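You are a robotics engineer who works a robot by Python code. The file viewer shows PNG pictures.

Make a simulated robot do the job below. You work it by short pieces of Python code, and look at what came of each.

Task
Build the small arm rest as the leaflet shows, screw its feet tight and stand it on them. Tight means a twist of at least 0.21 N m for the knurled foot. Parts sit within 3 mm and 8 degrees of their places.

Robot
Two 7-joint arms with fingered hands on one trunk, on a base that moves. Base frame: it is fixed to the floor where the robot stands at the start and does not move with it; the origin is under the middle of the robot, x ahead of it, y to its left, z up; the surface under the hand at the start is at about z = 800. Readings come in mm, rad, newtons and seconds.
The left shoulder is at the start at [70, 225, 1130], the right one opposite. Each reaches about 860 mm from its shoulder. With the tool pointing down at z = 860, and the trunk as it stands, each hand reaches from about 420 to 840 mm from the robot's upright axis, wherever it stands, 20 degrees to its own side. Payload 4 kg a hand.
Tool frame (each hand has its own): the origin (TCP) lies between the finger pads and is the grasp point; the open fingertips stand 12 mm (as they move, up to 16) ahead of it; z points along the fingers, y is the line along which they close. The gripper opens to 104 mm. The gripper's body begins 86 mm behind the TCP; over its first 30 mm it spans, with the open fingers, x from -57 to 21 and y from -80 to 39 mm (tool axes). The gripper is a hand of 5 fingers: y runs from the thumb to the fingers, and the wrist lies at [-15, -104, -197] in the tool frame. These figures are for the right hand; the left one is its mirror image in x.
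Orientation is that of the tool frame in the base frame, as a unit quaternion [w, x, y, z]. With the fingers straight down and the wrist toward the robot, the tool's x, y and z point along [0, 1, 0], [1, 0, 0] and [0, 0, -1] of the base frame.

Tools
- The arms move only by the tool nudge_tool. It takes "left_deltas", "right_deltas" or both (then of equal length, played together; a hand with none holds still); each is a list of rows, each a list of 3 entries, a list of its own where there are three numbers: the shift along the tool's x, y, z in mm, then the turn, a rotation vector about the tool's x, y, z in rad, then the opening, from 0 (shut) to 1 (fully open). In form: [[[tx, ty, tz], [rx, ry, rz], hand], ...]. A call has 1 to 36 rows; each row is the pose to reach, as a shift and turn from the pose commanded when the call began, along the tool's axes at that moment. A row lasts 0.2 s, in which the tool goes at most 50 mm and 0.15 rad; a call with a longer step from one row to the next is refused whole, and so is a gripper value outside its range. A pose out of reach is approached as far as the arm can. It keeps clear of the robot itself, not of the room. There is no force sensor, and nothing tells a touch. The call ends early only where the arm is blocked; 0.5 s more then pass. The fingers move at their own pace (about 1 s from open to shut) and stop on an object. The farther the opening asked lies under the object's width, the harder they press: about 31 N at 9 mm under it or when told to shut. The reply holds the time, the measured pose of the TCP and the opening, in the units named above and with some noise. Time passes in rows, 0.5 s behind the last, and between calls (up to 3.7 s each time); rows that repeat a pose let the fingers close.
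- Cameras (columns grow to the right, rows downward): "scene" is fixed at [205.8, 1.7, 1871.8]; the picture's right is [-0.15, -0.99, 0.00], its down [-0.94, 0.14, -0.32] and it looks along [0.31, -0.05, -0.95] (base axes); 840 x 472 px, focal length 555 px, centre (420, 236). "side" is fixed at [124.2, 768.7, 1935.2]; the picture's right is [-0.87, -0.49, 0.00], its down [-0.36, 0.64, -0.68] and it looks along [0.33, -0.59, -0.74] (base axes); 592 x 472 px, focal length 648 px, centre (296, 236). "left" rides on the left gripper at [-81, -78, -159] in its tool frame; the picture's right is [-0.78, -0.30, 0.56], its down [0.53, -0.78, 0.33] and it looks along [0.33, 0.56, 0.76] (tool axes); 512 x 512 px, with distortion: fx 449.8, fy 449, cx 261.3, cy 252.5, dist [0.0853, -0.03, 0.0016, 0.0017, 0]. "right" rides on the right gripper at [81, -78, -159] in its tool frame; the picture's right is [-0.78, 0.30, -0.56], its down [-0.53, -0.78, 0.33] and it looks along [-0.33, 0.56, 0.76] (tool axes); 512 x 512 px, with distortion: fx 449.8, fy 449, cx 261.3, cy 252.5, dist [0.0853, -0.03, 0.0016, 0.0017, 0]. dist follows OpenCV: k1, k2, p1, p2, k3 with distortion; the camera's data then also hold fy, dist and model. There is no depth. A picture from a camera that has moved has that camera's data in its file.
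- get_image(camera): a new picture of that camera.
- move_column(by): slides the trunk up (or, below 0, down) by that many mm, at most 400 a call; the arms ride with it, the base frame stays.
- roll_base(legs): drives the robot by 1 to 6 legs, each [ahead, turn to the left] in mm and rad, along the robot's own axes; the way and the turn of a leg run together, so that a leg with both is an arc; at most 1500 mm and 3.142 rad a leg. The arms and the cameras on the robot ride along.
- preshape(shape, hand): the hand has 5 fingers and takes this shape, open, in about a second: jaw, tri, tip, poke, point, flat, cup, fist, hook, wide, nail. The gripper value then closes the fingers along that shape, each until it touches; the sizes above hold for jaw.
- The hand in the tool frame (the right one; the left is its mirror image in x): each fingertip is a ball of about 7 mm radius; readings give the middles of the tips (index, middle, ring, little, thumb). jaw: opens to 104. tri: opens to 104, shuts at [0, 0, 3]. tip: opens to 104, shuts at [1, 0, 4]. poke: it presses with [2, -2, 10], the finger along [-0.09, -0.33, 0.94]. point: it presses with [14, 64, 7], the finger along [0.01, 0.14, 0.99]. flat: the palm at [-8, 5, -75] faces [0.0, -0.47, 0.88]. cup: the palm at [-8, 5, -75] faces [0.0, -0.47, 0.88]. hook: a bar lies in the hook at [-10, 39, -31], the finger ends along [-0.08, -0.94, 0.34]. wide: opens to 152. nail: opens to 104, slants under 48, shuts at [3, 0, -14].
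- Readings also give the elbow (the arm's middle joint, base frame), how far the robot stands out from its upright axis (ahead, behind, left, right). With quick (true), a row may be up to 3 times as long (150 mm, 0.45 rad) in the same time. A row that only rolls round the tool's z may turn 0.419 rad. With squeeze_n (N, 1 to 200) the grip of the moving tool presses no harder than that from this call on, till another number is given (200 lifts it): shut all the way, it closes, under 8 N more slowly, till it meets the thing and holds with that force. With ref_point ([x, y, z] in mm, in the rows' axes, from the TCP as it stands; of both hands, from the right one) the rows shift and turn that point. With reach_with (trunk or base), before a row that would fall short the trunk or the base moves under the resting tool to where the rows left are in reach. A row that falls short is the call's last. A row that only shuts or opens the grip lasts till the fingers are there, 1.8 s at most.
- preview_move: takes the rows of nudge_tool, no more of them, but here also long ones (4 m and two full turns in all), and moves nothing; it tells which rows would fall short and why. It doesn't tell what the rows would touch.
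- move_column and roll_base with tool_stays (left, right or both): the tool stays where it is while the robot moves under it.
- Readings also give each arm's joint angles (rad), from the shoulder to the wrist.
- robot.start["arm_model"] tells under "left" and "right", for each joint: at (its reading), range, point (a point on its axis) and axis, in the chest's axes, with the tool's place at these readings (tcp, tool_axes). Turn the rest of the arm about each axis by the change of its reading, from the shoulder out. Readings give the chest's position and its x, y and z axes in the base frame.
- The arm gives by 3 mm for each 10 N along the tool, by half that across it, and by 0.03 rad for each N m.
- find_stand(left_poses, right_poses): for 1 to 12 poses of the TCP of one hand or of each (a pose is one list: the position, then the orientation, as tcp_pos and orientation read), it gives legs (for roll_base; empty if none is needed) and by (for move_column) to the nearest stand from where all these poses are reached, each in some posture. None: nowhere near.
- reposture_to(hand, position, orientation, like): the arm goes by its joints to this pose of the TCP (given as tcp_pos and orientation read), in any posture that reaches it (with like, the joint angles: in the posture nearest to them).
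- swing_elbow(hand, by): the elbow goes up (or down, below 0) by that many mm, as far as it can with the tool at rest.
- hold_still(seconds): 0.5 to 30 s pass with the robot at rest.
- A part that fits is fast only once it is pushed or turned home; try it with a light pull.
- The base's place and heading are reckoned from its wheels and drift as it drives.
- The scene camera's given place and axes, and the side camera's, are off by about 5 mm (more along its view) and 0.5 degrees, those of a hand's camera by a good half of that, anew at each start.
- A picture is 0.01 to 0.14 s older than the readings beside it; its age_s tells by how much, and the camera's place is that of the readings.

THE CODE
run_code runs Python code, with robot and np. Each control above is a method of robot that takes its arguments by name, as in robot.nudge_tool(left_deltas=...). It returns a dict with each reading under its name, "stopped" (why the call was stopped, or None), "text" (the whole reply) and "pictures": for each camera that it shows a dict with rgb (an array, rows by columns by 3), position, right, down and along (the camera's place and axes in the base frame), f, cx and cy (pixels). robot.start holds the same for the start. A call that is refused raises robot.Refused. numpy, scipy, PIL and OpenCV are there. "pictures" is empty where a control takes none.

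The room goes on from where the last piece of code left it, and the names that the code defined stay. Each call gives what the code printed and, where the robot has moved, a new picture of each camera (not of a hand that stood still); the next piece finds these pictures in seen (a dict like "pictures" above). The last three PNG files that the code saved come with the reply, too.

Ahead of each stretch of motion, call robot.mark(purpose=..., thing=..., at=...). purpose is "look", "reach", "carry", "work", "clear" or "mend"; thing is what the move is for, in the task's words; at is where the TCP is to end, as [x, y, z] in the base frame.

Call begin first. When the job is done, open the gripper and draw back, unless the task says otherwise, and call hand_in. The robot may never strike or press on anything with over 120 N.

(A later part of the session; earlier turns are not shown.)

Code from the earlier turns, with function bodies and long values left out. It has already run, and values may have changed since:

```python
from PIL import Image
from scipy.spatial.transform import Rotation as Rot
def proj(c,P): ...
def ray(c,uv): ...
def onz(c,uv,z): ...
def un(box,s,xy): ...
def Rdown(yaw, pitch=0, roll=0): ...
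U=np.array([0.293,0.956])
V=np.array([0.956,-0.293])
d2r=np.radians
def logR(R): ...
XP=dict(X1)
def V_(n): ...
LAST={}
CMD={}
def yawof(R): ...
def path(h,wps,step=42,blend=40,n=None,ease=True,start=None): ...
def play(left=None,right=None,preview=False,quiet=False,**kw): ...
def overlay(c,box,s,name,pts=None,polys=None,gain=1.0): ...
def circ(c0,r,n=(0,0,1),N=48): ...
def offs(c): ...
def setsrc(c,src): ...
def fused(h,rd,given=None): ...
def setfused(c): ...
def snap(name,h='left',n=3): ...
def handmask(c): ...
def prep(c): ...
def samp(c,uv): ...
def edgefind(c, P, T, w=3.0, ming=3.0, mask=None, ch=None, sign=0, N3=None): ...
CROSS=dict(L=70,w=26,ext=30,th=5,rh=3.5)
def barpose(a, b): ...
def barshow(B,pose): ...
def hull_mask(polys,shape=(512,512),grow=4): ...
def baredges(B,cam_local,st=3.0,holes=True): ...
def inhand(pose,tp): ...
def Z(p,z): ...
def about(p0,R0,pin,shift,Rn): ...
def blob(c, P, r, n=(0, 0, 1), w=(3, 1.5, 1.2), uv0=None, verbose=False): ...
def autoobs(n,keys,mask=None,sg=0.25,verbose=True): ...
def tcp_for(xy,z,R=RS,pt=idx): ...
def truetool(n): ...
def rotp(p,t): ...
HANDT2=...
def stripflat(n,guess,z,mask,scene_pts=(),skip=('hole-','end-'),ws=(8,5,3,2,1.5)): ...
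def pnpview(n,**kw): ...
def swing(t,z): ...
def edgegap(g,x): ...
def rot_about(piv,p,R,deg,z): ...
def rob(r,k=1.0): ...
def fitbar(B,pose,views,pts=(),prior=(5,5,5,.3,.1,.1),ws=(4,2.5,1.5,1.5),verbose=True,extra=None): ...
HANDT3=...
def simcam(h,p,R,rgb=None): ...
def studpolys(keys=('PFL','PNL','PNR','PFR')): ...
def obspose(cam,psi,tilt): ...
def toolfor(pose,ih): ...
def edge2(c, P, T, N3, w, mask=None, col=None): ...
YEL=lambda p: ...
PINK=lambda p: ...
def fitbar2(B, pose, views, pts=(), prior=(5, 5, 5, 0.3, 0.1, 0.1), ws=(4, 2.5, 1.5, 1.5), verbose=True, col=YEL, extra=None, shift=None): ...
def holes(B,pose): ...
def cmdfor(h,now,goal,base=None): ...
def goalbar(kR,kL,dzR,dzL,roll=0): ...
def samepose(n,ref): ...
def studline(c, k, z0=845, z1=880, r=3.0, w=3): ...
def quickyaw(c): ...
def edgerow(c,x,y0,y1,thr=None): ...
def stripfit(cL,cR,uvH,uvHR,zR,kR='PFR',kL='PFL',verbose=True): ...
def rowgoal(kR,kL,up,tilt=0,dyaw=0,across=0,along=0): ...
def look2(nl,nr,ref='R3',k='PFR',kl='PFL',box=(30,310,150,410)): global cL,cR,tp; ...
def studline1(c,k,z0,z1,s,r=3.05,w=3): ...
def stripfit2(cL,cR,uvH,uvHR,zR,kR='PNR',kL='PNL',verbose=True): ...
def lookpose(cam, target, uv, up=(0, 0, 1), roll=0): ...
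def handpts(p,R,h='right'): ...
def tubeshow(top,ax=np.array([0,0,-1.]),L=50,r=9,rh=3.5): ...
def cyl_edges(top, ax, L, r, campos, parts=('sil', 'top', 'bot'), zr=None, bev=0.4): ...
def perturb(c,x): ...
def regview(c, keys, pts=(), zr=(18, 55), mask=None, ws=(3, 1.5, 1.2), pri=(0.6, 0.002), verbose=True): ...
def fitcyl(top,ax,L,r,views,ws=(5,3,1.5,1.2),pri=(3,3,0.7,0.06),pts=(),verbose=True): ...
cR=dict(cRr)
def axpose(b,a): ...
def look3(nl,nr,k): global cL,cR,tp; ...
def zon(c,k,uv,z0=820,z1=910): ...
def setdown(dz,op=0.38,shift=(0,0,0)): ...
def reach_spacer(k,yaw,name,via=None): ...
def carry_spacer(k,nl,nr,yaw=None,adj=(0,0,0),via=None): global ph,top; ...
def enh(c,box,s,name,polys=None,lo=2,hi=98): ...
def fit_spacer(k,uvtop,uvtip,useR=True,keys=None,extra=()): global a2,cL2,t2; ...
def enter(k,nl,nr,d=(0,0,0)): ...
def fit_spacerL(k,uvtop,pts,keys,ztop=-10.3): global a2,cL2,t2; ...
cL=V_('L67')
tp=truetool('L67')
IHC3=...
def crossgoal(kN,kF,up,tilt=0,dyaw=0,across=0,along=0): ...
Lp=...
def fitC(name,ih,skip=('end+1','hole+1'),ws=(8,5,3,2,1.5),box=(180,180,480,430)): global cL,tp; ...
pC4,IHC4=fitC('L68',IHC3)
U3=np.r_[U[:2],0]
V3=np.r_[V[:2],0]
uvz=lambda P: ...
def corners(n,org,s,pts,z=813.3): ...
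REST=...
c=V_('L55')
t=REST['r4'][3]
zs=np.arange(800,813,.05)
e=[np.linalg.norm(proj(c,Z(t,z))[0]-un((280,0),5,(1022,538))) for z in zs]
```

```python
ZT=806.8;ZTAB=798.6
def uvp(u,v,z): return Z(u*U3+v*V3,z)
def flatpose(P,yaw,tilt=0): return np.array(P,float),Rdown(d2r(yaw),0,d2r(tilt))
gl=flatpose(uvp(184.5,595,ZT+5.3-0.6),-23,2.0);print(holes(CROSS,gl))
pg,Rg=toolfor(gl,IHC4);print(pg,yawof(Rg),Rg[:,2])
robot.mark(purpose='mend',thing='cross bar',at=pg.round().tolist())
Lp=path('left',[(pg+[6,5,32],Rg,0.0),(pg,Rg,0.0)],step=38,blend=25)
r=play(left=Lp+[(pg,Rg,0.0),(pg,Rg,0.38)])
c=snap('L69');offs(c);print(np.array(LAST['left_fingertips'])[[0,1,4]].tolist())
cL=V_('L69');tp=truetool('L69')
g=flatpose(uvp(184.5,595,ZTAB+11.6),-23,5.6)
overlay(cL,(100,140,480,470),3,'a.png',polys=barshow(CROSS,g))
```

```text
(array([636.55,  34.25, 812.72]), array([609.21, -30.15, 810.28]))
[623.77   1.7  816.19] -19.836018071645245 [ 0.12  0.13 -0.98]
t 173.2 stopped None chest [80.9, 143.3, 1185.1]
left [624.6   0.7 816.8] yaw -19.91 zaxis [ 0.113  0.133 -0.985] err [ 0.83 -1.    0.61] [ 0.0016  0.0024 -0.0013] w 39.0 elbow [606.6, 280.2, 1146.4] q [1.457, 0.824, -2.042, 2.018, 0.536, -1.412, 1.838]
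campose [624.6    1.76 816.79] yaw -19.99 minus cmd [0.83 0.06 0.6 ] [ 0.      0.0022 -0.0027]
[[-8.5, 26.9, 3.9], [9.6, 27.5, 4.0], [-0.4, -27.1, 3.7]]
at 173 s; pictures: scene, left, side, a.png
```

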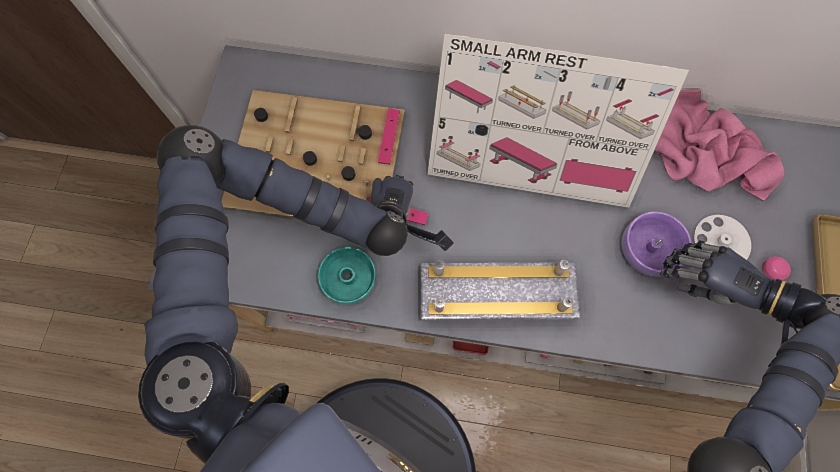

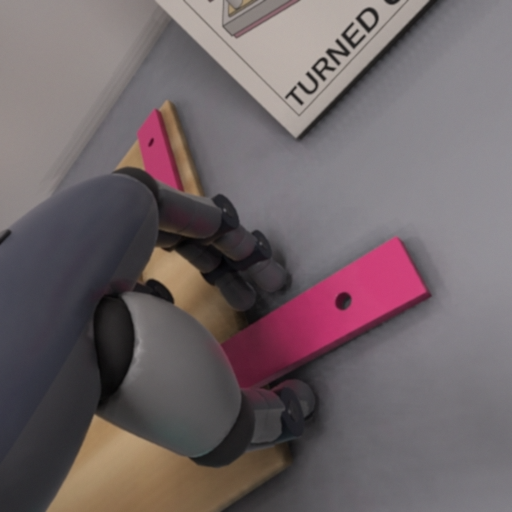

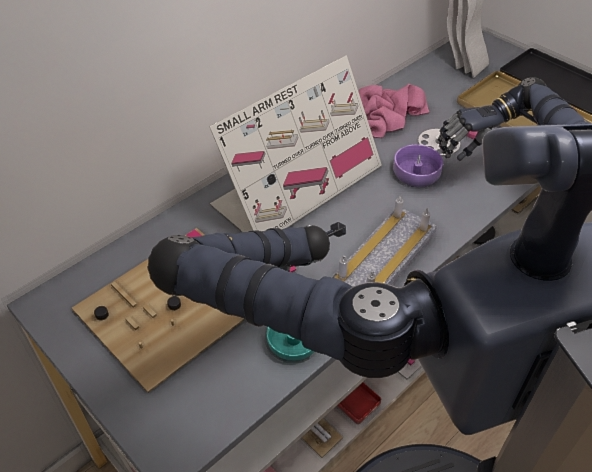

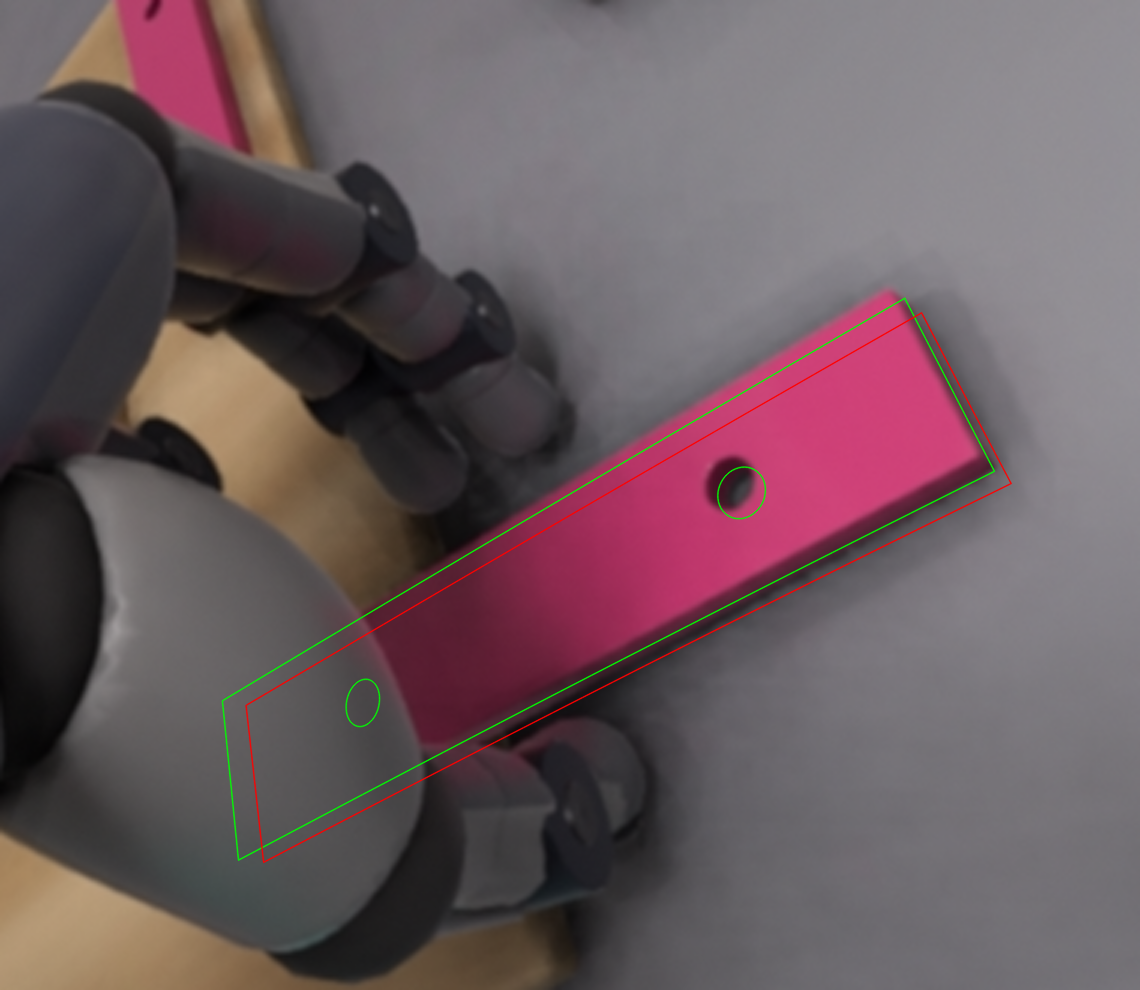

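```python
uv,q=blob(cL,g[0]+g[1]@[-35,0,0],3.5,uv0=un((100,140),3,(731,483)))
pC5=fitbar2(CROSS,g,[(cL,HANDT2,('end+1','hole'),0.25)],pts=[(cL,[-35,0,0],uv,0.25)],prior=(4,4,0.7,.012,.012,.1),col=PINK,ws=(6,3,2,1.5));inhand(pC5,tp);print(uvz(pC5[0]),holes(CROSS,pC5))
pg,Rg=cmdfor('left',tp,toolfor(pC5,(np.array([1.0,0.0,1.0]),np.eye(3))));print(pg,uvz(pg),Rg[:,2])
for nm,t in(('thumb',[0,-26,3]),('index',[-8.5,26,4.3]),('middle',[8.5,26,4.3])):print(nm,uvz(pg+Rg@t))
overlay(cL,(100,140,480,470),3,'a.png',polys=barshow(CROSS,pC5))
```

```text
left side-1 20 out 0.30 sd 0.19;   left side+1 16 out 0.12 sd 0.06;   left end-1 15 out -0.32 sd 0.33;
    pt left [-35, 0, 0] [ 0.7  -0.81]
    moved [ 1.35  1.2  -0.05] [-2.08 -0.42 -0.78] sd [0.09 0.22 0.44] [0.47 0.47 0.24] view shift [] []
in hand [-0.1  -0.85  6.45] deg [ 1.12 -4.31  2.59]
[185.7 596.2 810.4] (array([637.69,  35.08, 813.53]), array([611.32, -29.46, 807.23]))
[623.2    1.77 810.73] [184.3 595.3 810.7] [ 0.07  0.07 -1.  ]
thumb [186.9 569.5 806.7]
index [173.9 620.6 806.7]
middle [190.7 622.1 808.2]
at 173 s; pictures: a.png
```

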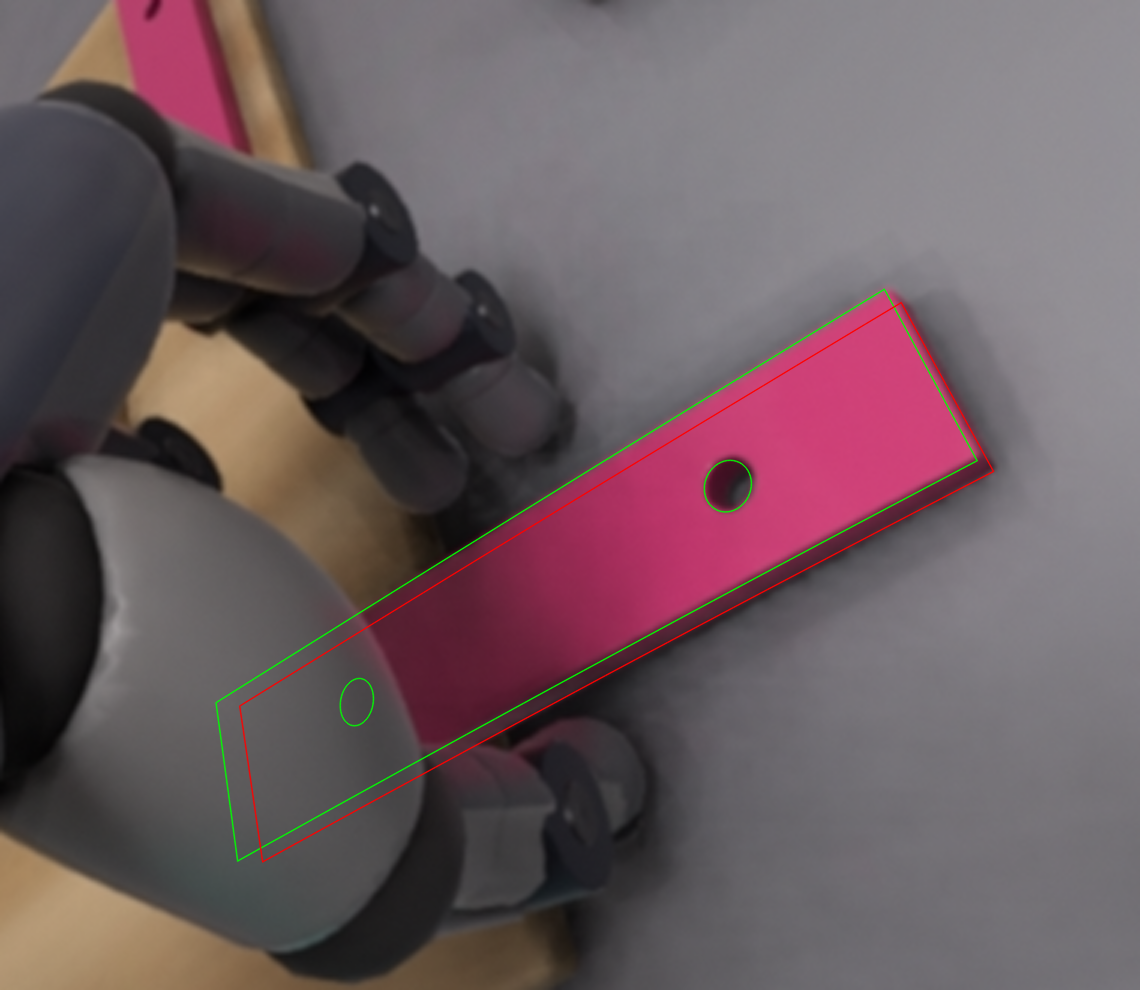

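```python
pC5=fitbar2(CROSS,g,[(cL,HANDT2,('end+1','hole'),0.25)],pts=[(cL,[-35,0,0],uv,0.25)],prior=(4,4,3,.012,.012,.1),col=PINK,ws=(6,3,2,1.5));inhand(pC5,tp);print(uvz(pC5[0]),holes(CROSS,pC5))
zt=np.clip(pC5[0][2],810.4,811.6)
goal=flatpose(Z(pC5[0],zt),yawof(pC5[1]),5.4)
pg,Rg=cmdfor('left',tp,toolfor(goal,(np.array([1.0,0.0,0.9]),np.eye(3))));print(pg,uvz(pg),Rg[:,2])
robot.mark(purpose='mend',thing='cross bar',at=pg.round().tolist())
r=play(left=[(pg,Rg,0.38),(pg,Rg,0.36),(pg+[0,0,0.01],Rg,0.34),(pg,Rg,0.0)],squeeze_n=12)
c=snap('L70');offs(c);print(np.array(LAST['left_fingertips'])[[0,1,4]].tolist())
pC6,IHC6=fitC('L70',(np.array([1.0,0.0,1.0]),np.eye(3)),ws=(4,3,2,1.5))
```

```text
left side-1 20 out 0.61 sd 0.28;   left side+1 17 out 0.09 sd 0.05;   left end-1 15 out -0.13 sd 0.13;
    pt left [-35, 0, 0] [ 0.72 -0.6 ]
    moved [1.52 1.86 0.82] [-1.91 -1.04 -0.27] sd [0.1  0.3  0.53] [0.5  0.45 0.24] view shift [] []
in hand [-0.02 -0.23  7.36] deg [ 1.29 -4.94  3.08]
[185.9 596.9 809.5] (array([638.7 ,  34.96, 812.31]), array([611.73, -29.39, 806.75]))
[623.92   1.76 810.68] [184.5 595.9 810.7] [ 0.04  0.09 -1.  ]
t 175.1 stopped None chest [80.6, 143.3, 1185.1]
left [624.   -0.7 812.9] yaw -22.80 zaxis [ 0.043  0.084 -0.996] err [ 0.08 -2.46  2.22] [-0.0032 -0.0043 -0.0011] w 22.1 elbow [608.2, 302.1, 1150.9] q [1.461, 0.888, -2.028, 2.012, 0.559, -1.269, 1.773]
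campose [625.54   0.16 813.68] yaw -22.88 minus cmd [ 1.63 -1.59  3.  ] [-0.005  -0.0042 -0.0025]
[[-8.4, 15.5, 5.1], [8.9, 18.5, 4.3], [-0.7, -23.0, 3.3]]
   left side-1 18 out 0.08 sd 0.05;   left end-1 15 out -0.06 sd 0.12;
    pt left [-35, 0, 0] [-0.07 -0.79]
    moved [-0.07 -0.21 -0.66] [ 0.67  0.35 -0.12] sd [0.09 0.42 1.08] [4.88 1.35 0.53] view shift [] []
in hand [-0.18 -0.59  0.46] deg [0.72 0.5  1.36]
at 175 s; pictures: scene, left, side, a.png
```

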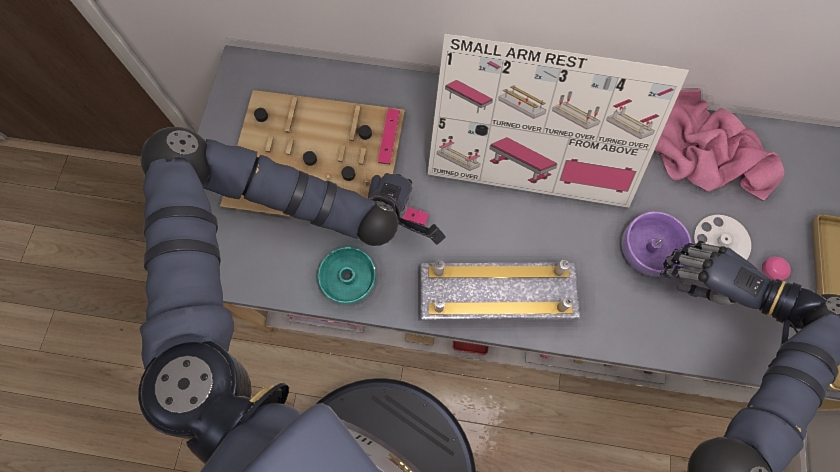

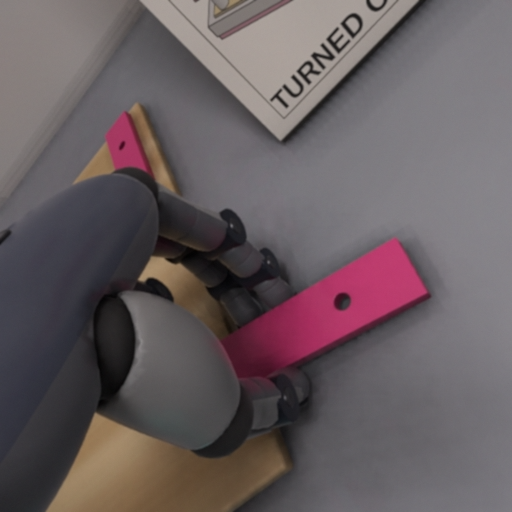

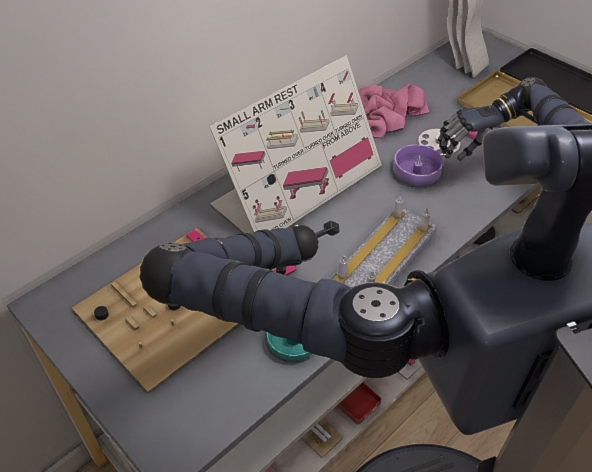

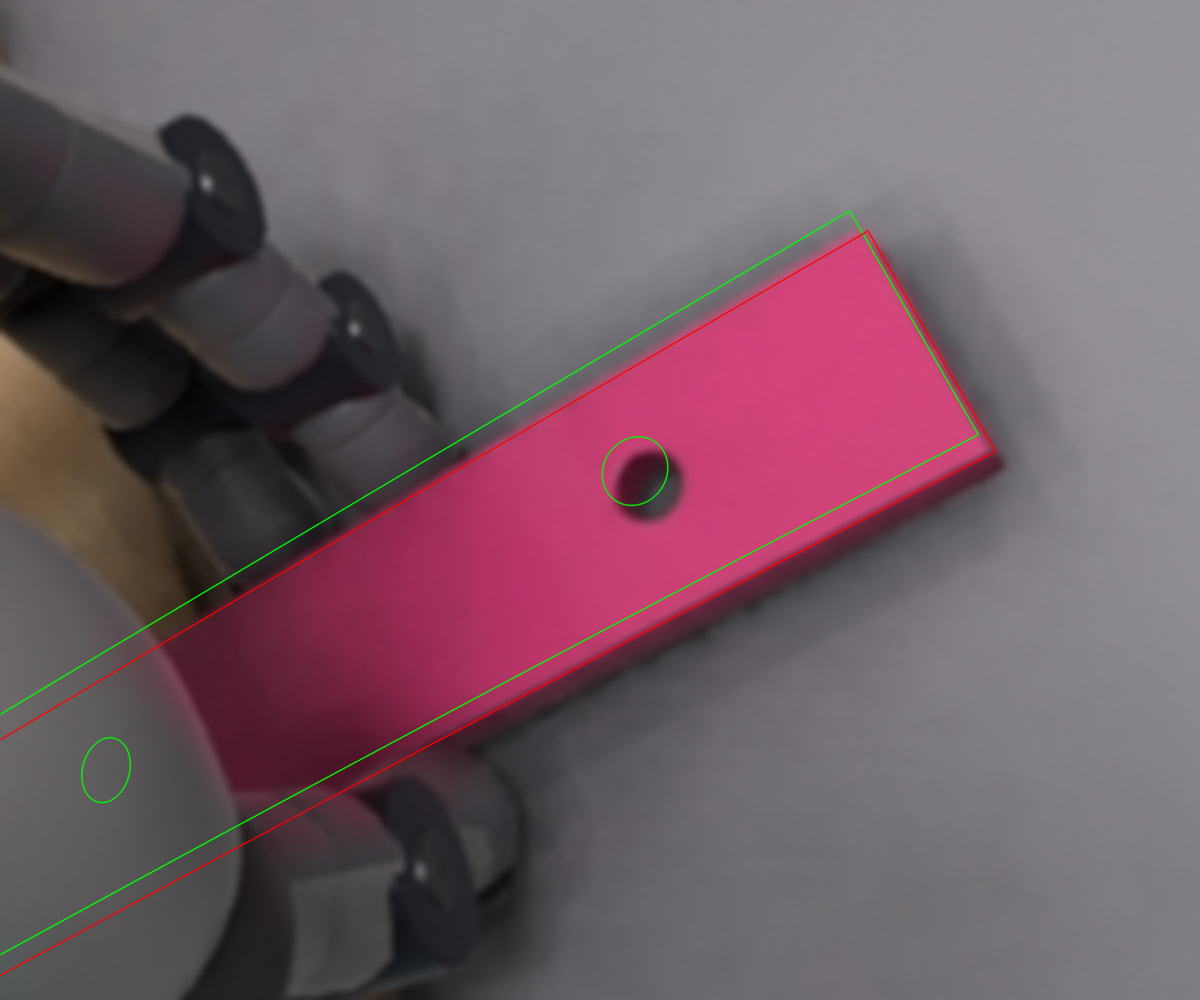

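```python
def fitC2(name,uvh,z=3.0,rot=(0,0,0),box=(180,180,480,430),prior=(3,3,2.0,.1,.1,.1),B=CROSS,extra_views=(),cam=None):
    global cL,tp
    cL=V_(name) if cam is None else cam;tp=truetool(name);R=tp[1]@Rot.from_rotvec(d2r(np.array(rot,float))).as_matrix()
    o,d=ray(cL,uvh);n=R[:,2];h=o+d*((tp[0]+tp[1]@[0,0,z]-o)@n)/(d@n);g=(h+35*R[:,0],R)
    uv,q=blob(cL,h,3.5,n=-n)
    ps=fitbar2(B,g,[(cL,HANDT3,('end+1','hole'),0.25)]+list(extra_views),pts=[(cL,[-35,0,0],uv,0.25)],prior=prior,col=PINK,ws=(5,3,2,1.5));ih=inhand(ps,tp)
    overlay(cL,box,4,'a.png',polys=barshow(B,ps));return ps,ih
pC6,IHC6=fitC2('L70',un((180,180),4,(648,486)))
```

```text
left side-1 19 out 0.13 sd 0.19;   left side+1 15 out 0.01 sd 0.04;   left end-1 15 out -0.03 sd 0.08;
    pt left [-35, 0, 0] [ 0.14 -0.58]
    moved [0.28 1.05 0.87] [-2.49 -0.26  1.6 ] sd [0.07 0.27 0.7 ] [0.86 0.6  0.24] view shift [] []
in hand [ 0.19 -1.43  3.87] deg [-2.49 -0.26  1.6 ]
at 175 s; pictures: a.png
```

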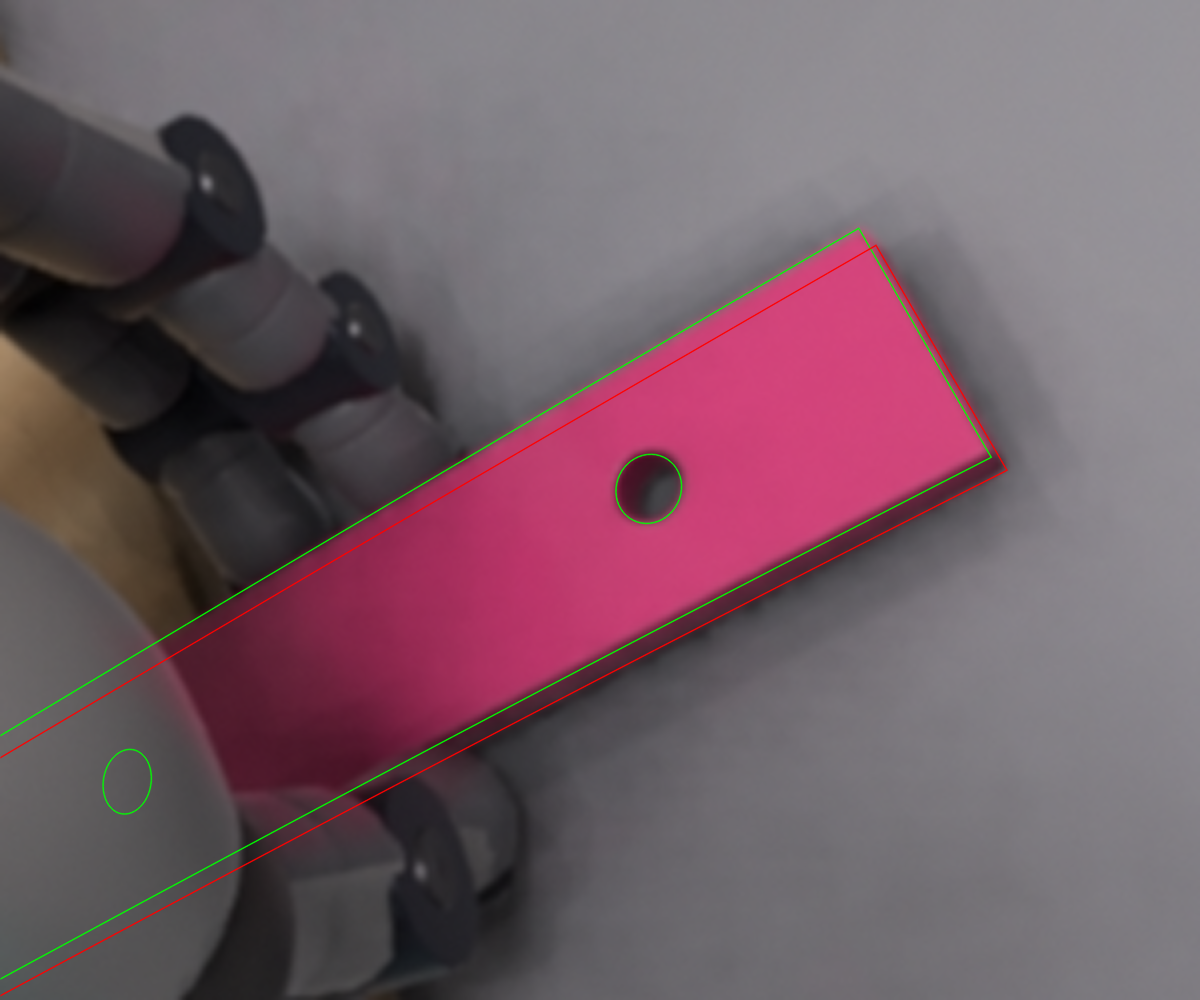

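```python
robot.mark(purpose='carry',thing='cross bar',at=[442,-60,893])
p,R=CMD['left']
r=play(left=[(p+[0.5,-0.5,9],R,0.0),(p+[-2,-2,22],R,0.0)],squeeze_n=9)
c=snap('L71');offs(c);print(np.array(LAST['left_fingertips'])[[0,1,4]].tolist())
ims=[overlay(V_(n),(210,260,330,400),4,None,gain=1.5) for n in('L66','L67','L68','L70','L71','L42')]
Image.fromarray(np.vstack([np.hstack(ims[:3]),np.hstack(ims[3:])])).save('b.png')
overlay(V_('L71'),(180,180,480,430),4,'a.png')
```

```text
t 176.0 stopped None chest [79.7, 141.8, 1182.6]
left [622.4  -1.3 831.7] yaw -22.88 zaxis [ 0.041  0.087 -0.995] err [ 0.48 -1.06 -0.98] [ 0.0002 -0.002  -0.0026] w 19.7 elbow [608.3, 303.2, 1162.2] q [1.518, 0.897, -2.03, 2.051, 0.613, -1.297, 1.754]
campose [622.2   -1.06 832.15] yaw -22.91 minus cmd [ 0.29 -0.82 -0.53] [ 0.0008 -0.0006 -0.003 ]
[[-8.8, 16.2, 3.9], [8.4, 17.4, 3.9], [-0.2, -19.7, 2.5]]
at 176 s; pictures: scene, left, side, b.png, a.png
```

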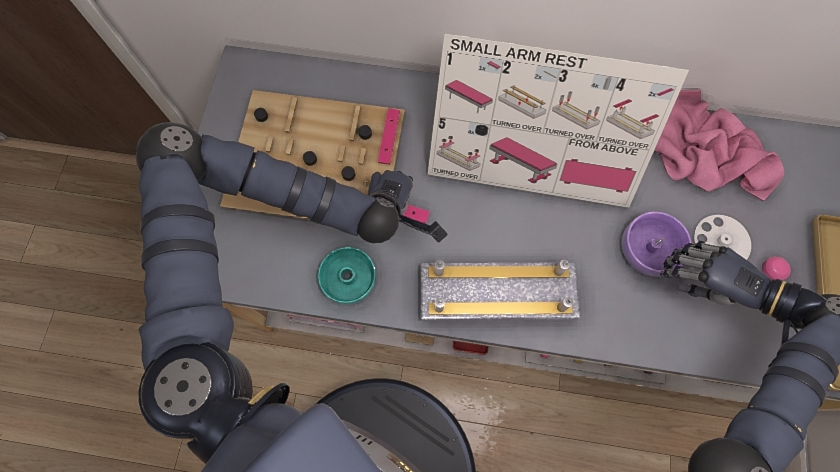

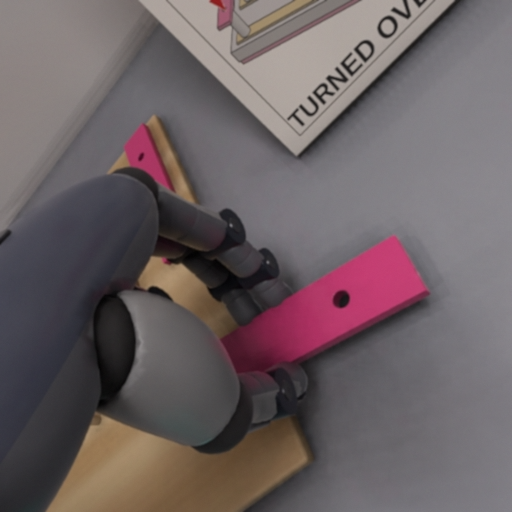

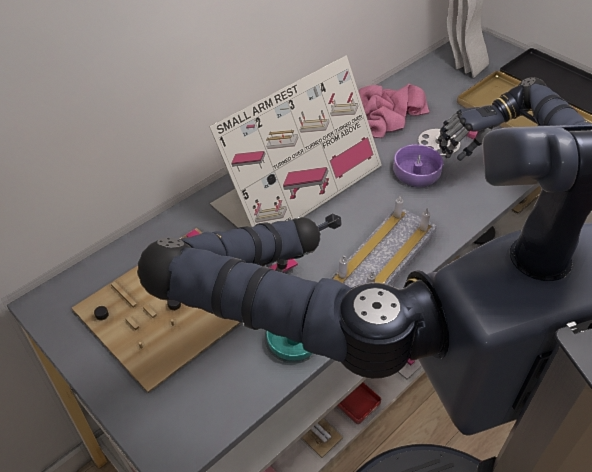

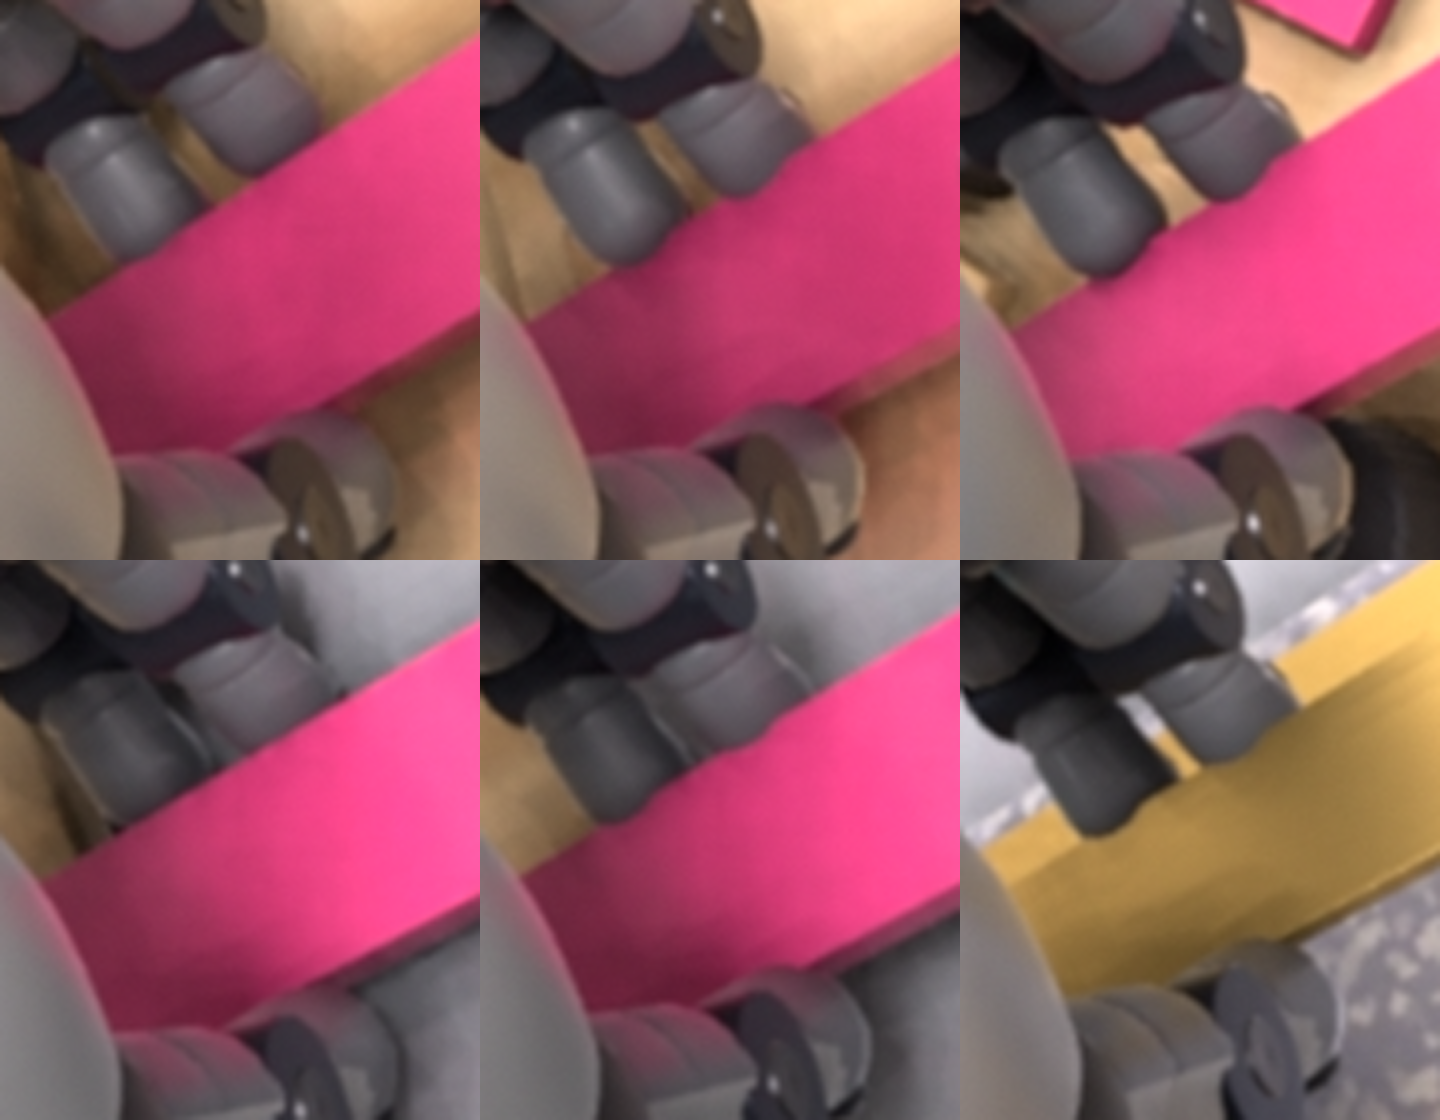

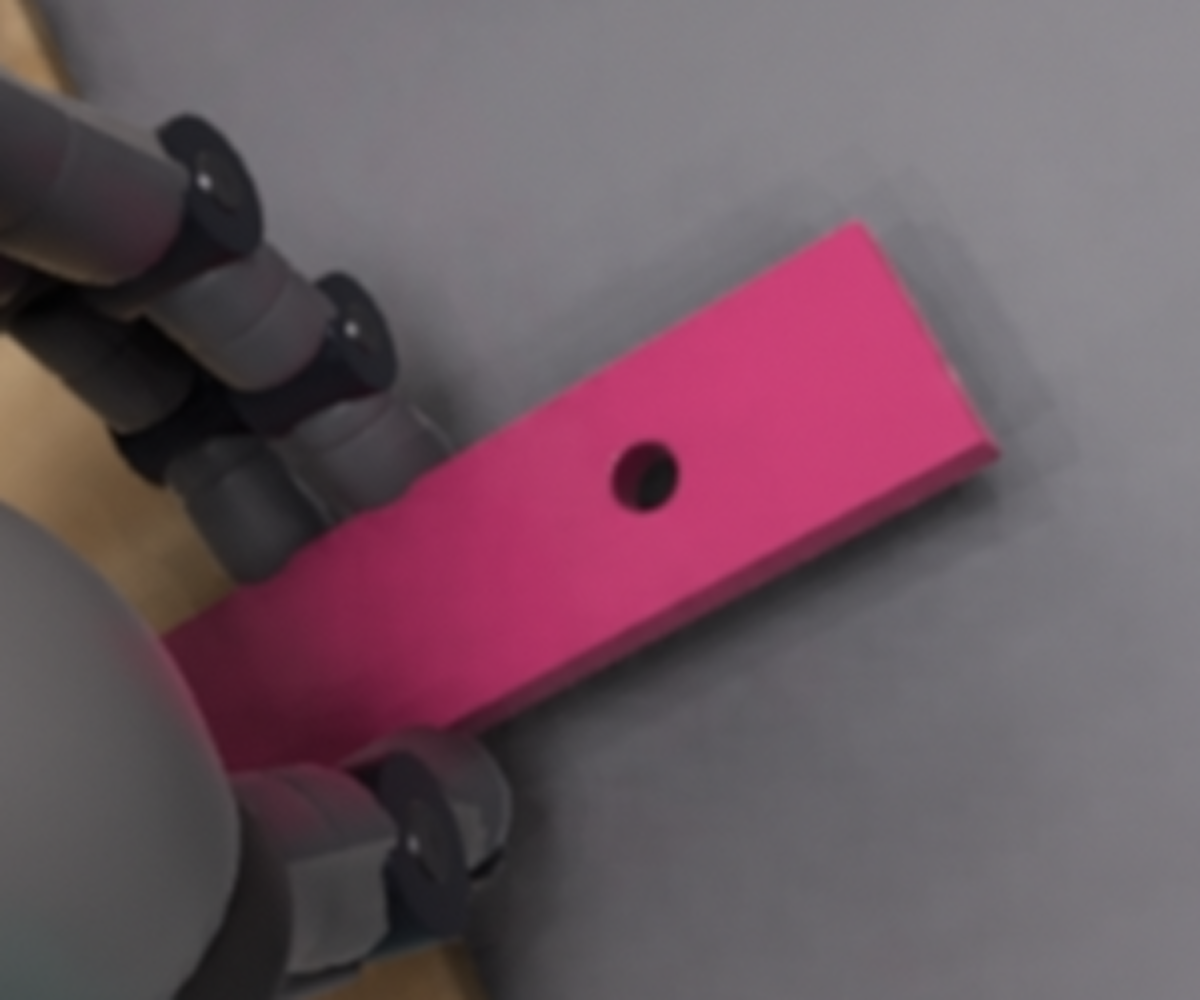

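```python
CROSS['th']=5.0
pC7,IHC7=fitC2('L71',un((180,180),4,(645,477)))
hov=crossgoal('PNL','PFL',25,0,0,0,0);pl,Rl=toolfor(hov,IHC7);print(pl,yawof(Rl),Rl[:,2])
p,R=CMD['left']
Lp=path('left',[([605,-15,885],Rot.from_rotvec(logR(Rl@R.T)*0.3).as_matrix()@R,0.0),([560,-45,932],Rot.from_rotvec(logR(Rl@R.T)*0.65).as_matrix()@R,0.0),(pl,Rl,0.0)],step=46,blend=30)
print([(x[0].round().tolist(),round(yawof(x[1]))) for x in Lp]);r=play(left=Lp,preview=True);assert 'every row' in r['text']
r=play(left=Lp);look3('L72','R26','PNL')
g=(tp[0]+tp[1]@IHC7[0],tp[1]@IHC7[1])
overlay(cL,(200,180,500,430),4,'a.png',polys=barshow(CROSS,g)+[circ(XP['PNL_top'],2.0),circ(XP['PFL_top'],2.0)])
overlay(cR,(0,0,200,120),6,'b.png',polys=barshow(CROSS,g))
```

```text
left side-1 19 out 0.12 sd 0.06;   left side+1 15 out 0.01 sd 0.04;   left end-1 15 out -0.05 sd 0.15;
    pt left [-35, 0, 0] [ 0.06 -1.01]
    moved [ 0.04  0.26 -0.25] [-2.92 -0.59  1.43] sd [0.07 0.29 0.72] [0.84 0.67 0.27] view shift [] []
in hand [-0.17 -1.23  2.75] deg [-2.92 -0.59  1.43]
[442.12 -61.36 926.88] -96.13804493054619 [ 0.02  0.05 -1.  ]
[([619.0, -3.0, 843.0], -27), ([613.0, -8.0, 860.0], -34), ([606.0, -14.0, 878.0], -42), ([596.0, -21.0, 893.0], -49), ([584.0, -29.0, 907.0], -57), ([569.0, -38.0, 920.0], -64), ([549.0, -45.0, 929.0], -72), ([518.0, -51.0, 930.0], -80), ([484.0, -56.0, 929.0], -87), ([456.0, -59.0, 927.0], -93), ([442.0, -61.0, 927.0], -96)]
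11 rows: every row is in reach
left fingertips at the last pose, as now bent (base frame): [[432.0, -76.0, 922.0], [449.0, -79.0, 922.0], [467.0, -61.0, 989.0], [478.0, -62.0, 996.0], [445.0, -42.0, 925.0]]
t 178.8 stopped None chest [79.5, 141.3, 1178.6]
left [442.4 -62.6 926. ] yaw -96.07 zaxis [ 0.015  0.047 -0.999] err [ 0.28 -1.24 -0.88] [-0.0021  0.0012  0.0013] w 18.9 elbow [608.9, 286.7, 1222.9] q [1.799, 0.846, -2.016, 2.288, 1.124, -0.761, 0.67]
campose [441.58 -62.97 926.31] yaw -96.13 minus cmd [-0.54 -1.61 -0.57] [-0.0013  0.0018  0.0002]
[[-8.8, 16.2, 3.9], [9.2, 16.9, 3.3], [-0.2, -19.7, 2.5]]
at 179 s; pictures: scene, left, side, a.png, b.png
```

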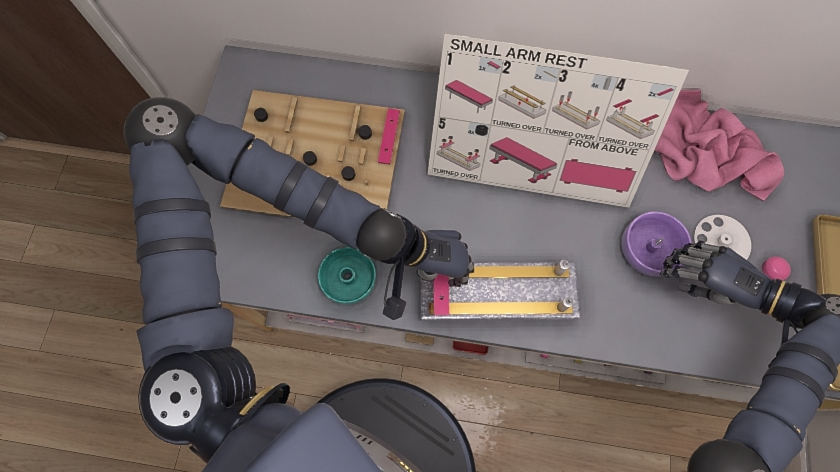

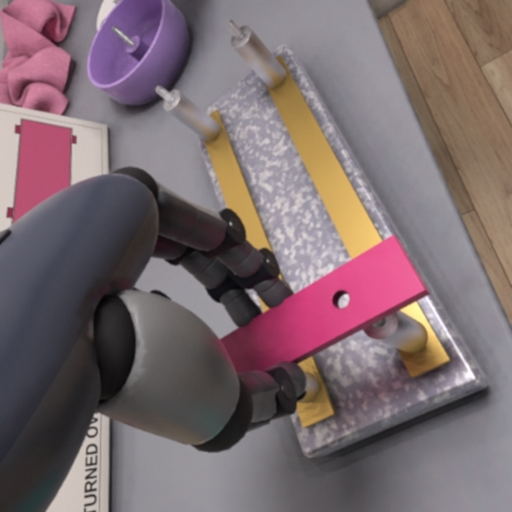

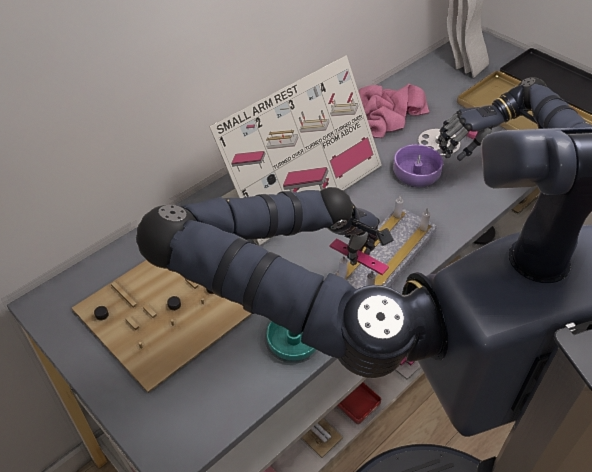

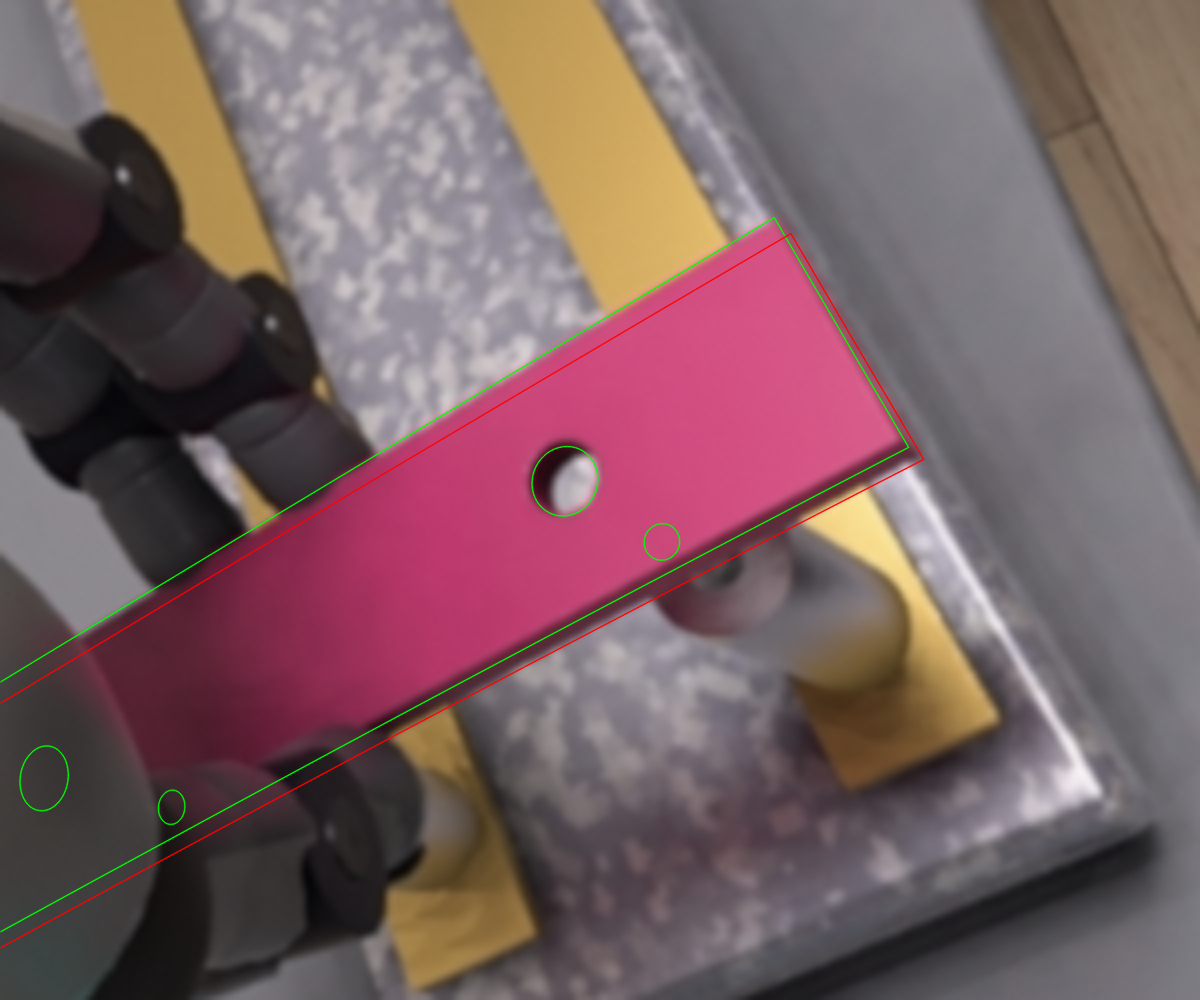

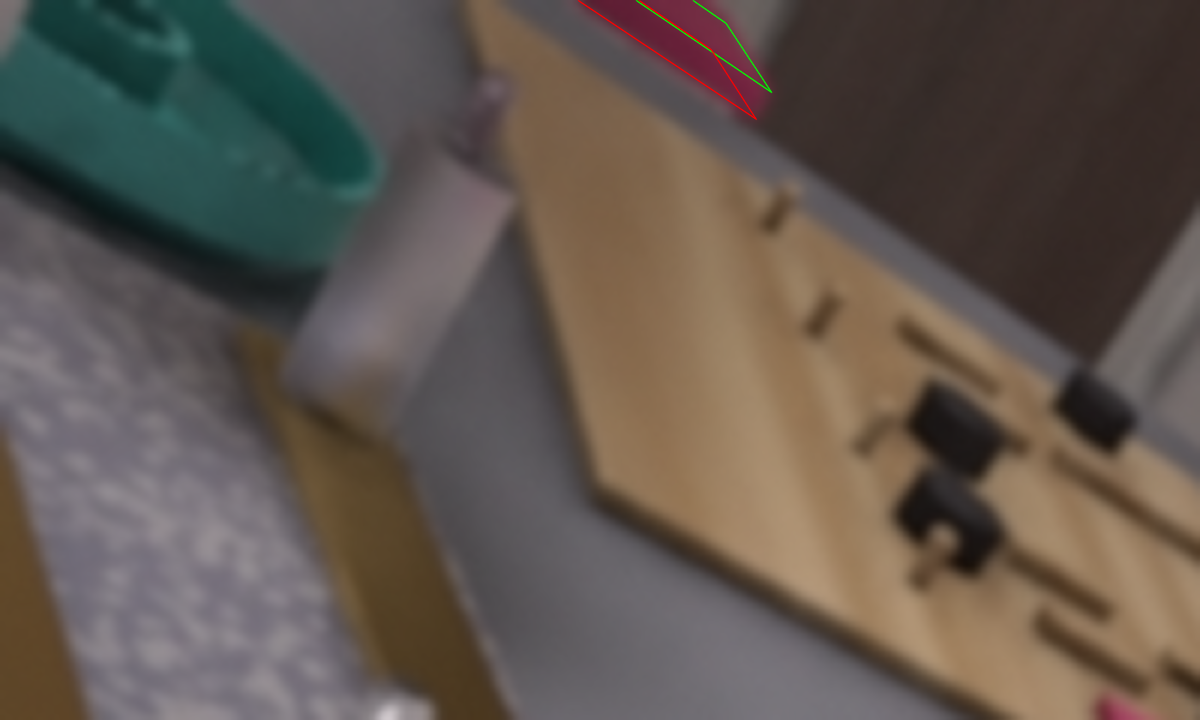

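```python
CROSS['th']=6.0
i1=overlay(cL,(350,295,440,365),10,None,polys=[circ(Z(XP['PNL_top'],885),9),circ(Z(XP['PNL_top'],885),3),circ(Z(XP['PNL_top'],835),9)],gain=1.4)
Image.fromarray(i1).save('a.png')
overlay(cL,(140,5,290,125),8,'b.png',polys=[circ(XP[k+'_top'],2.0) for k in('PNR','PFR')]+[circ(Z(XP[k+'_top'],885),9) for k in('PNR','PFR')],gain=1.2)
```

```text
at 179 s; pictures: a.png, b.png
```

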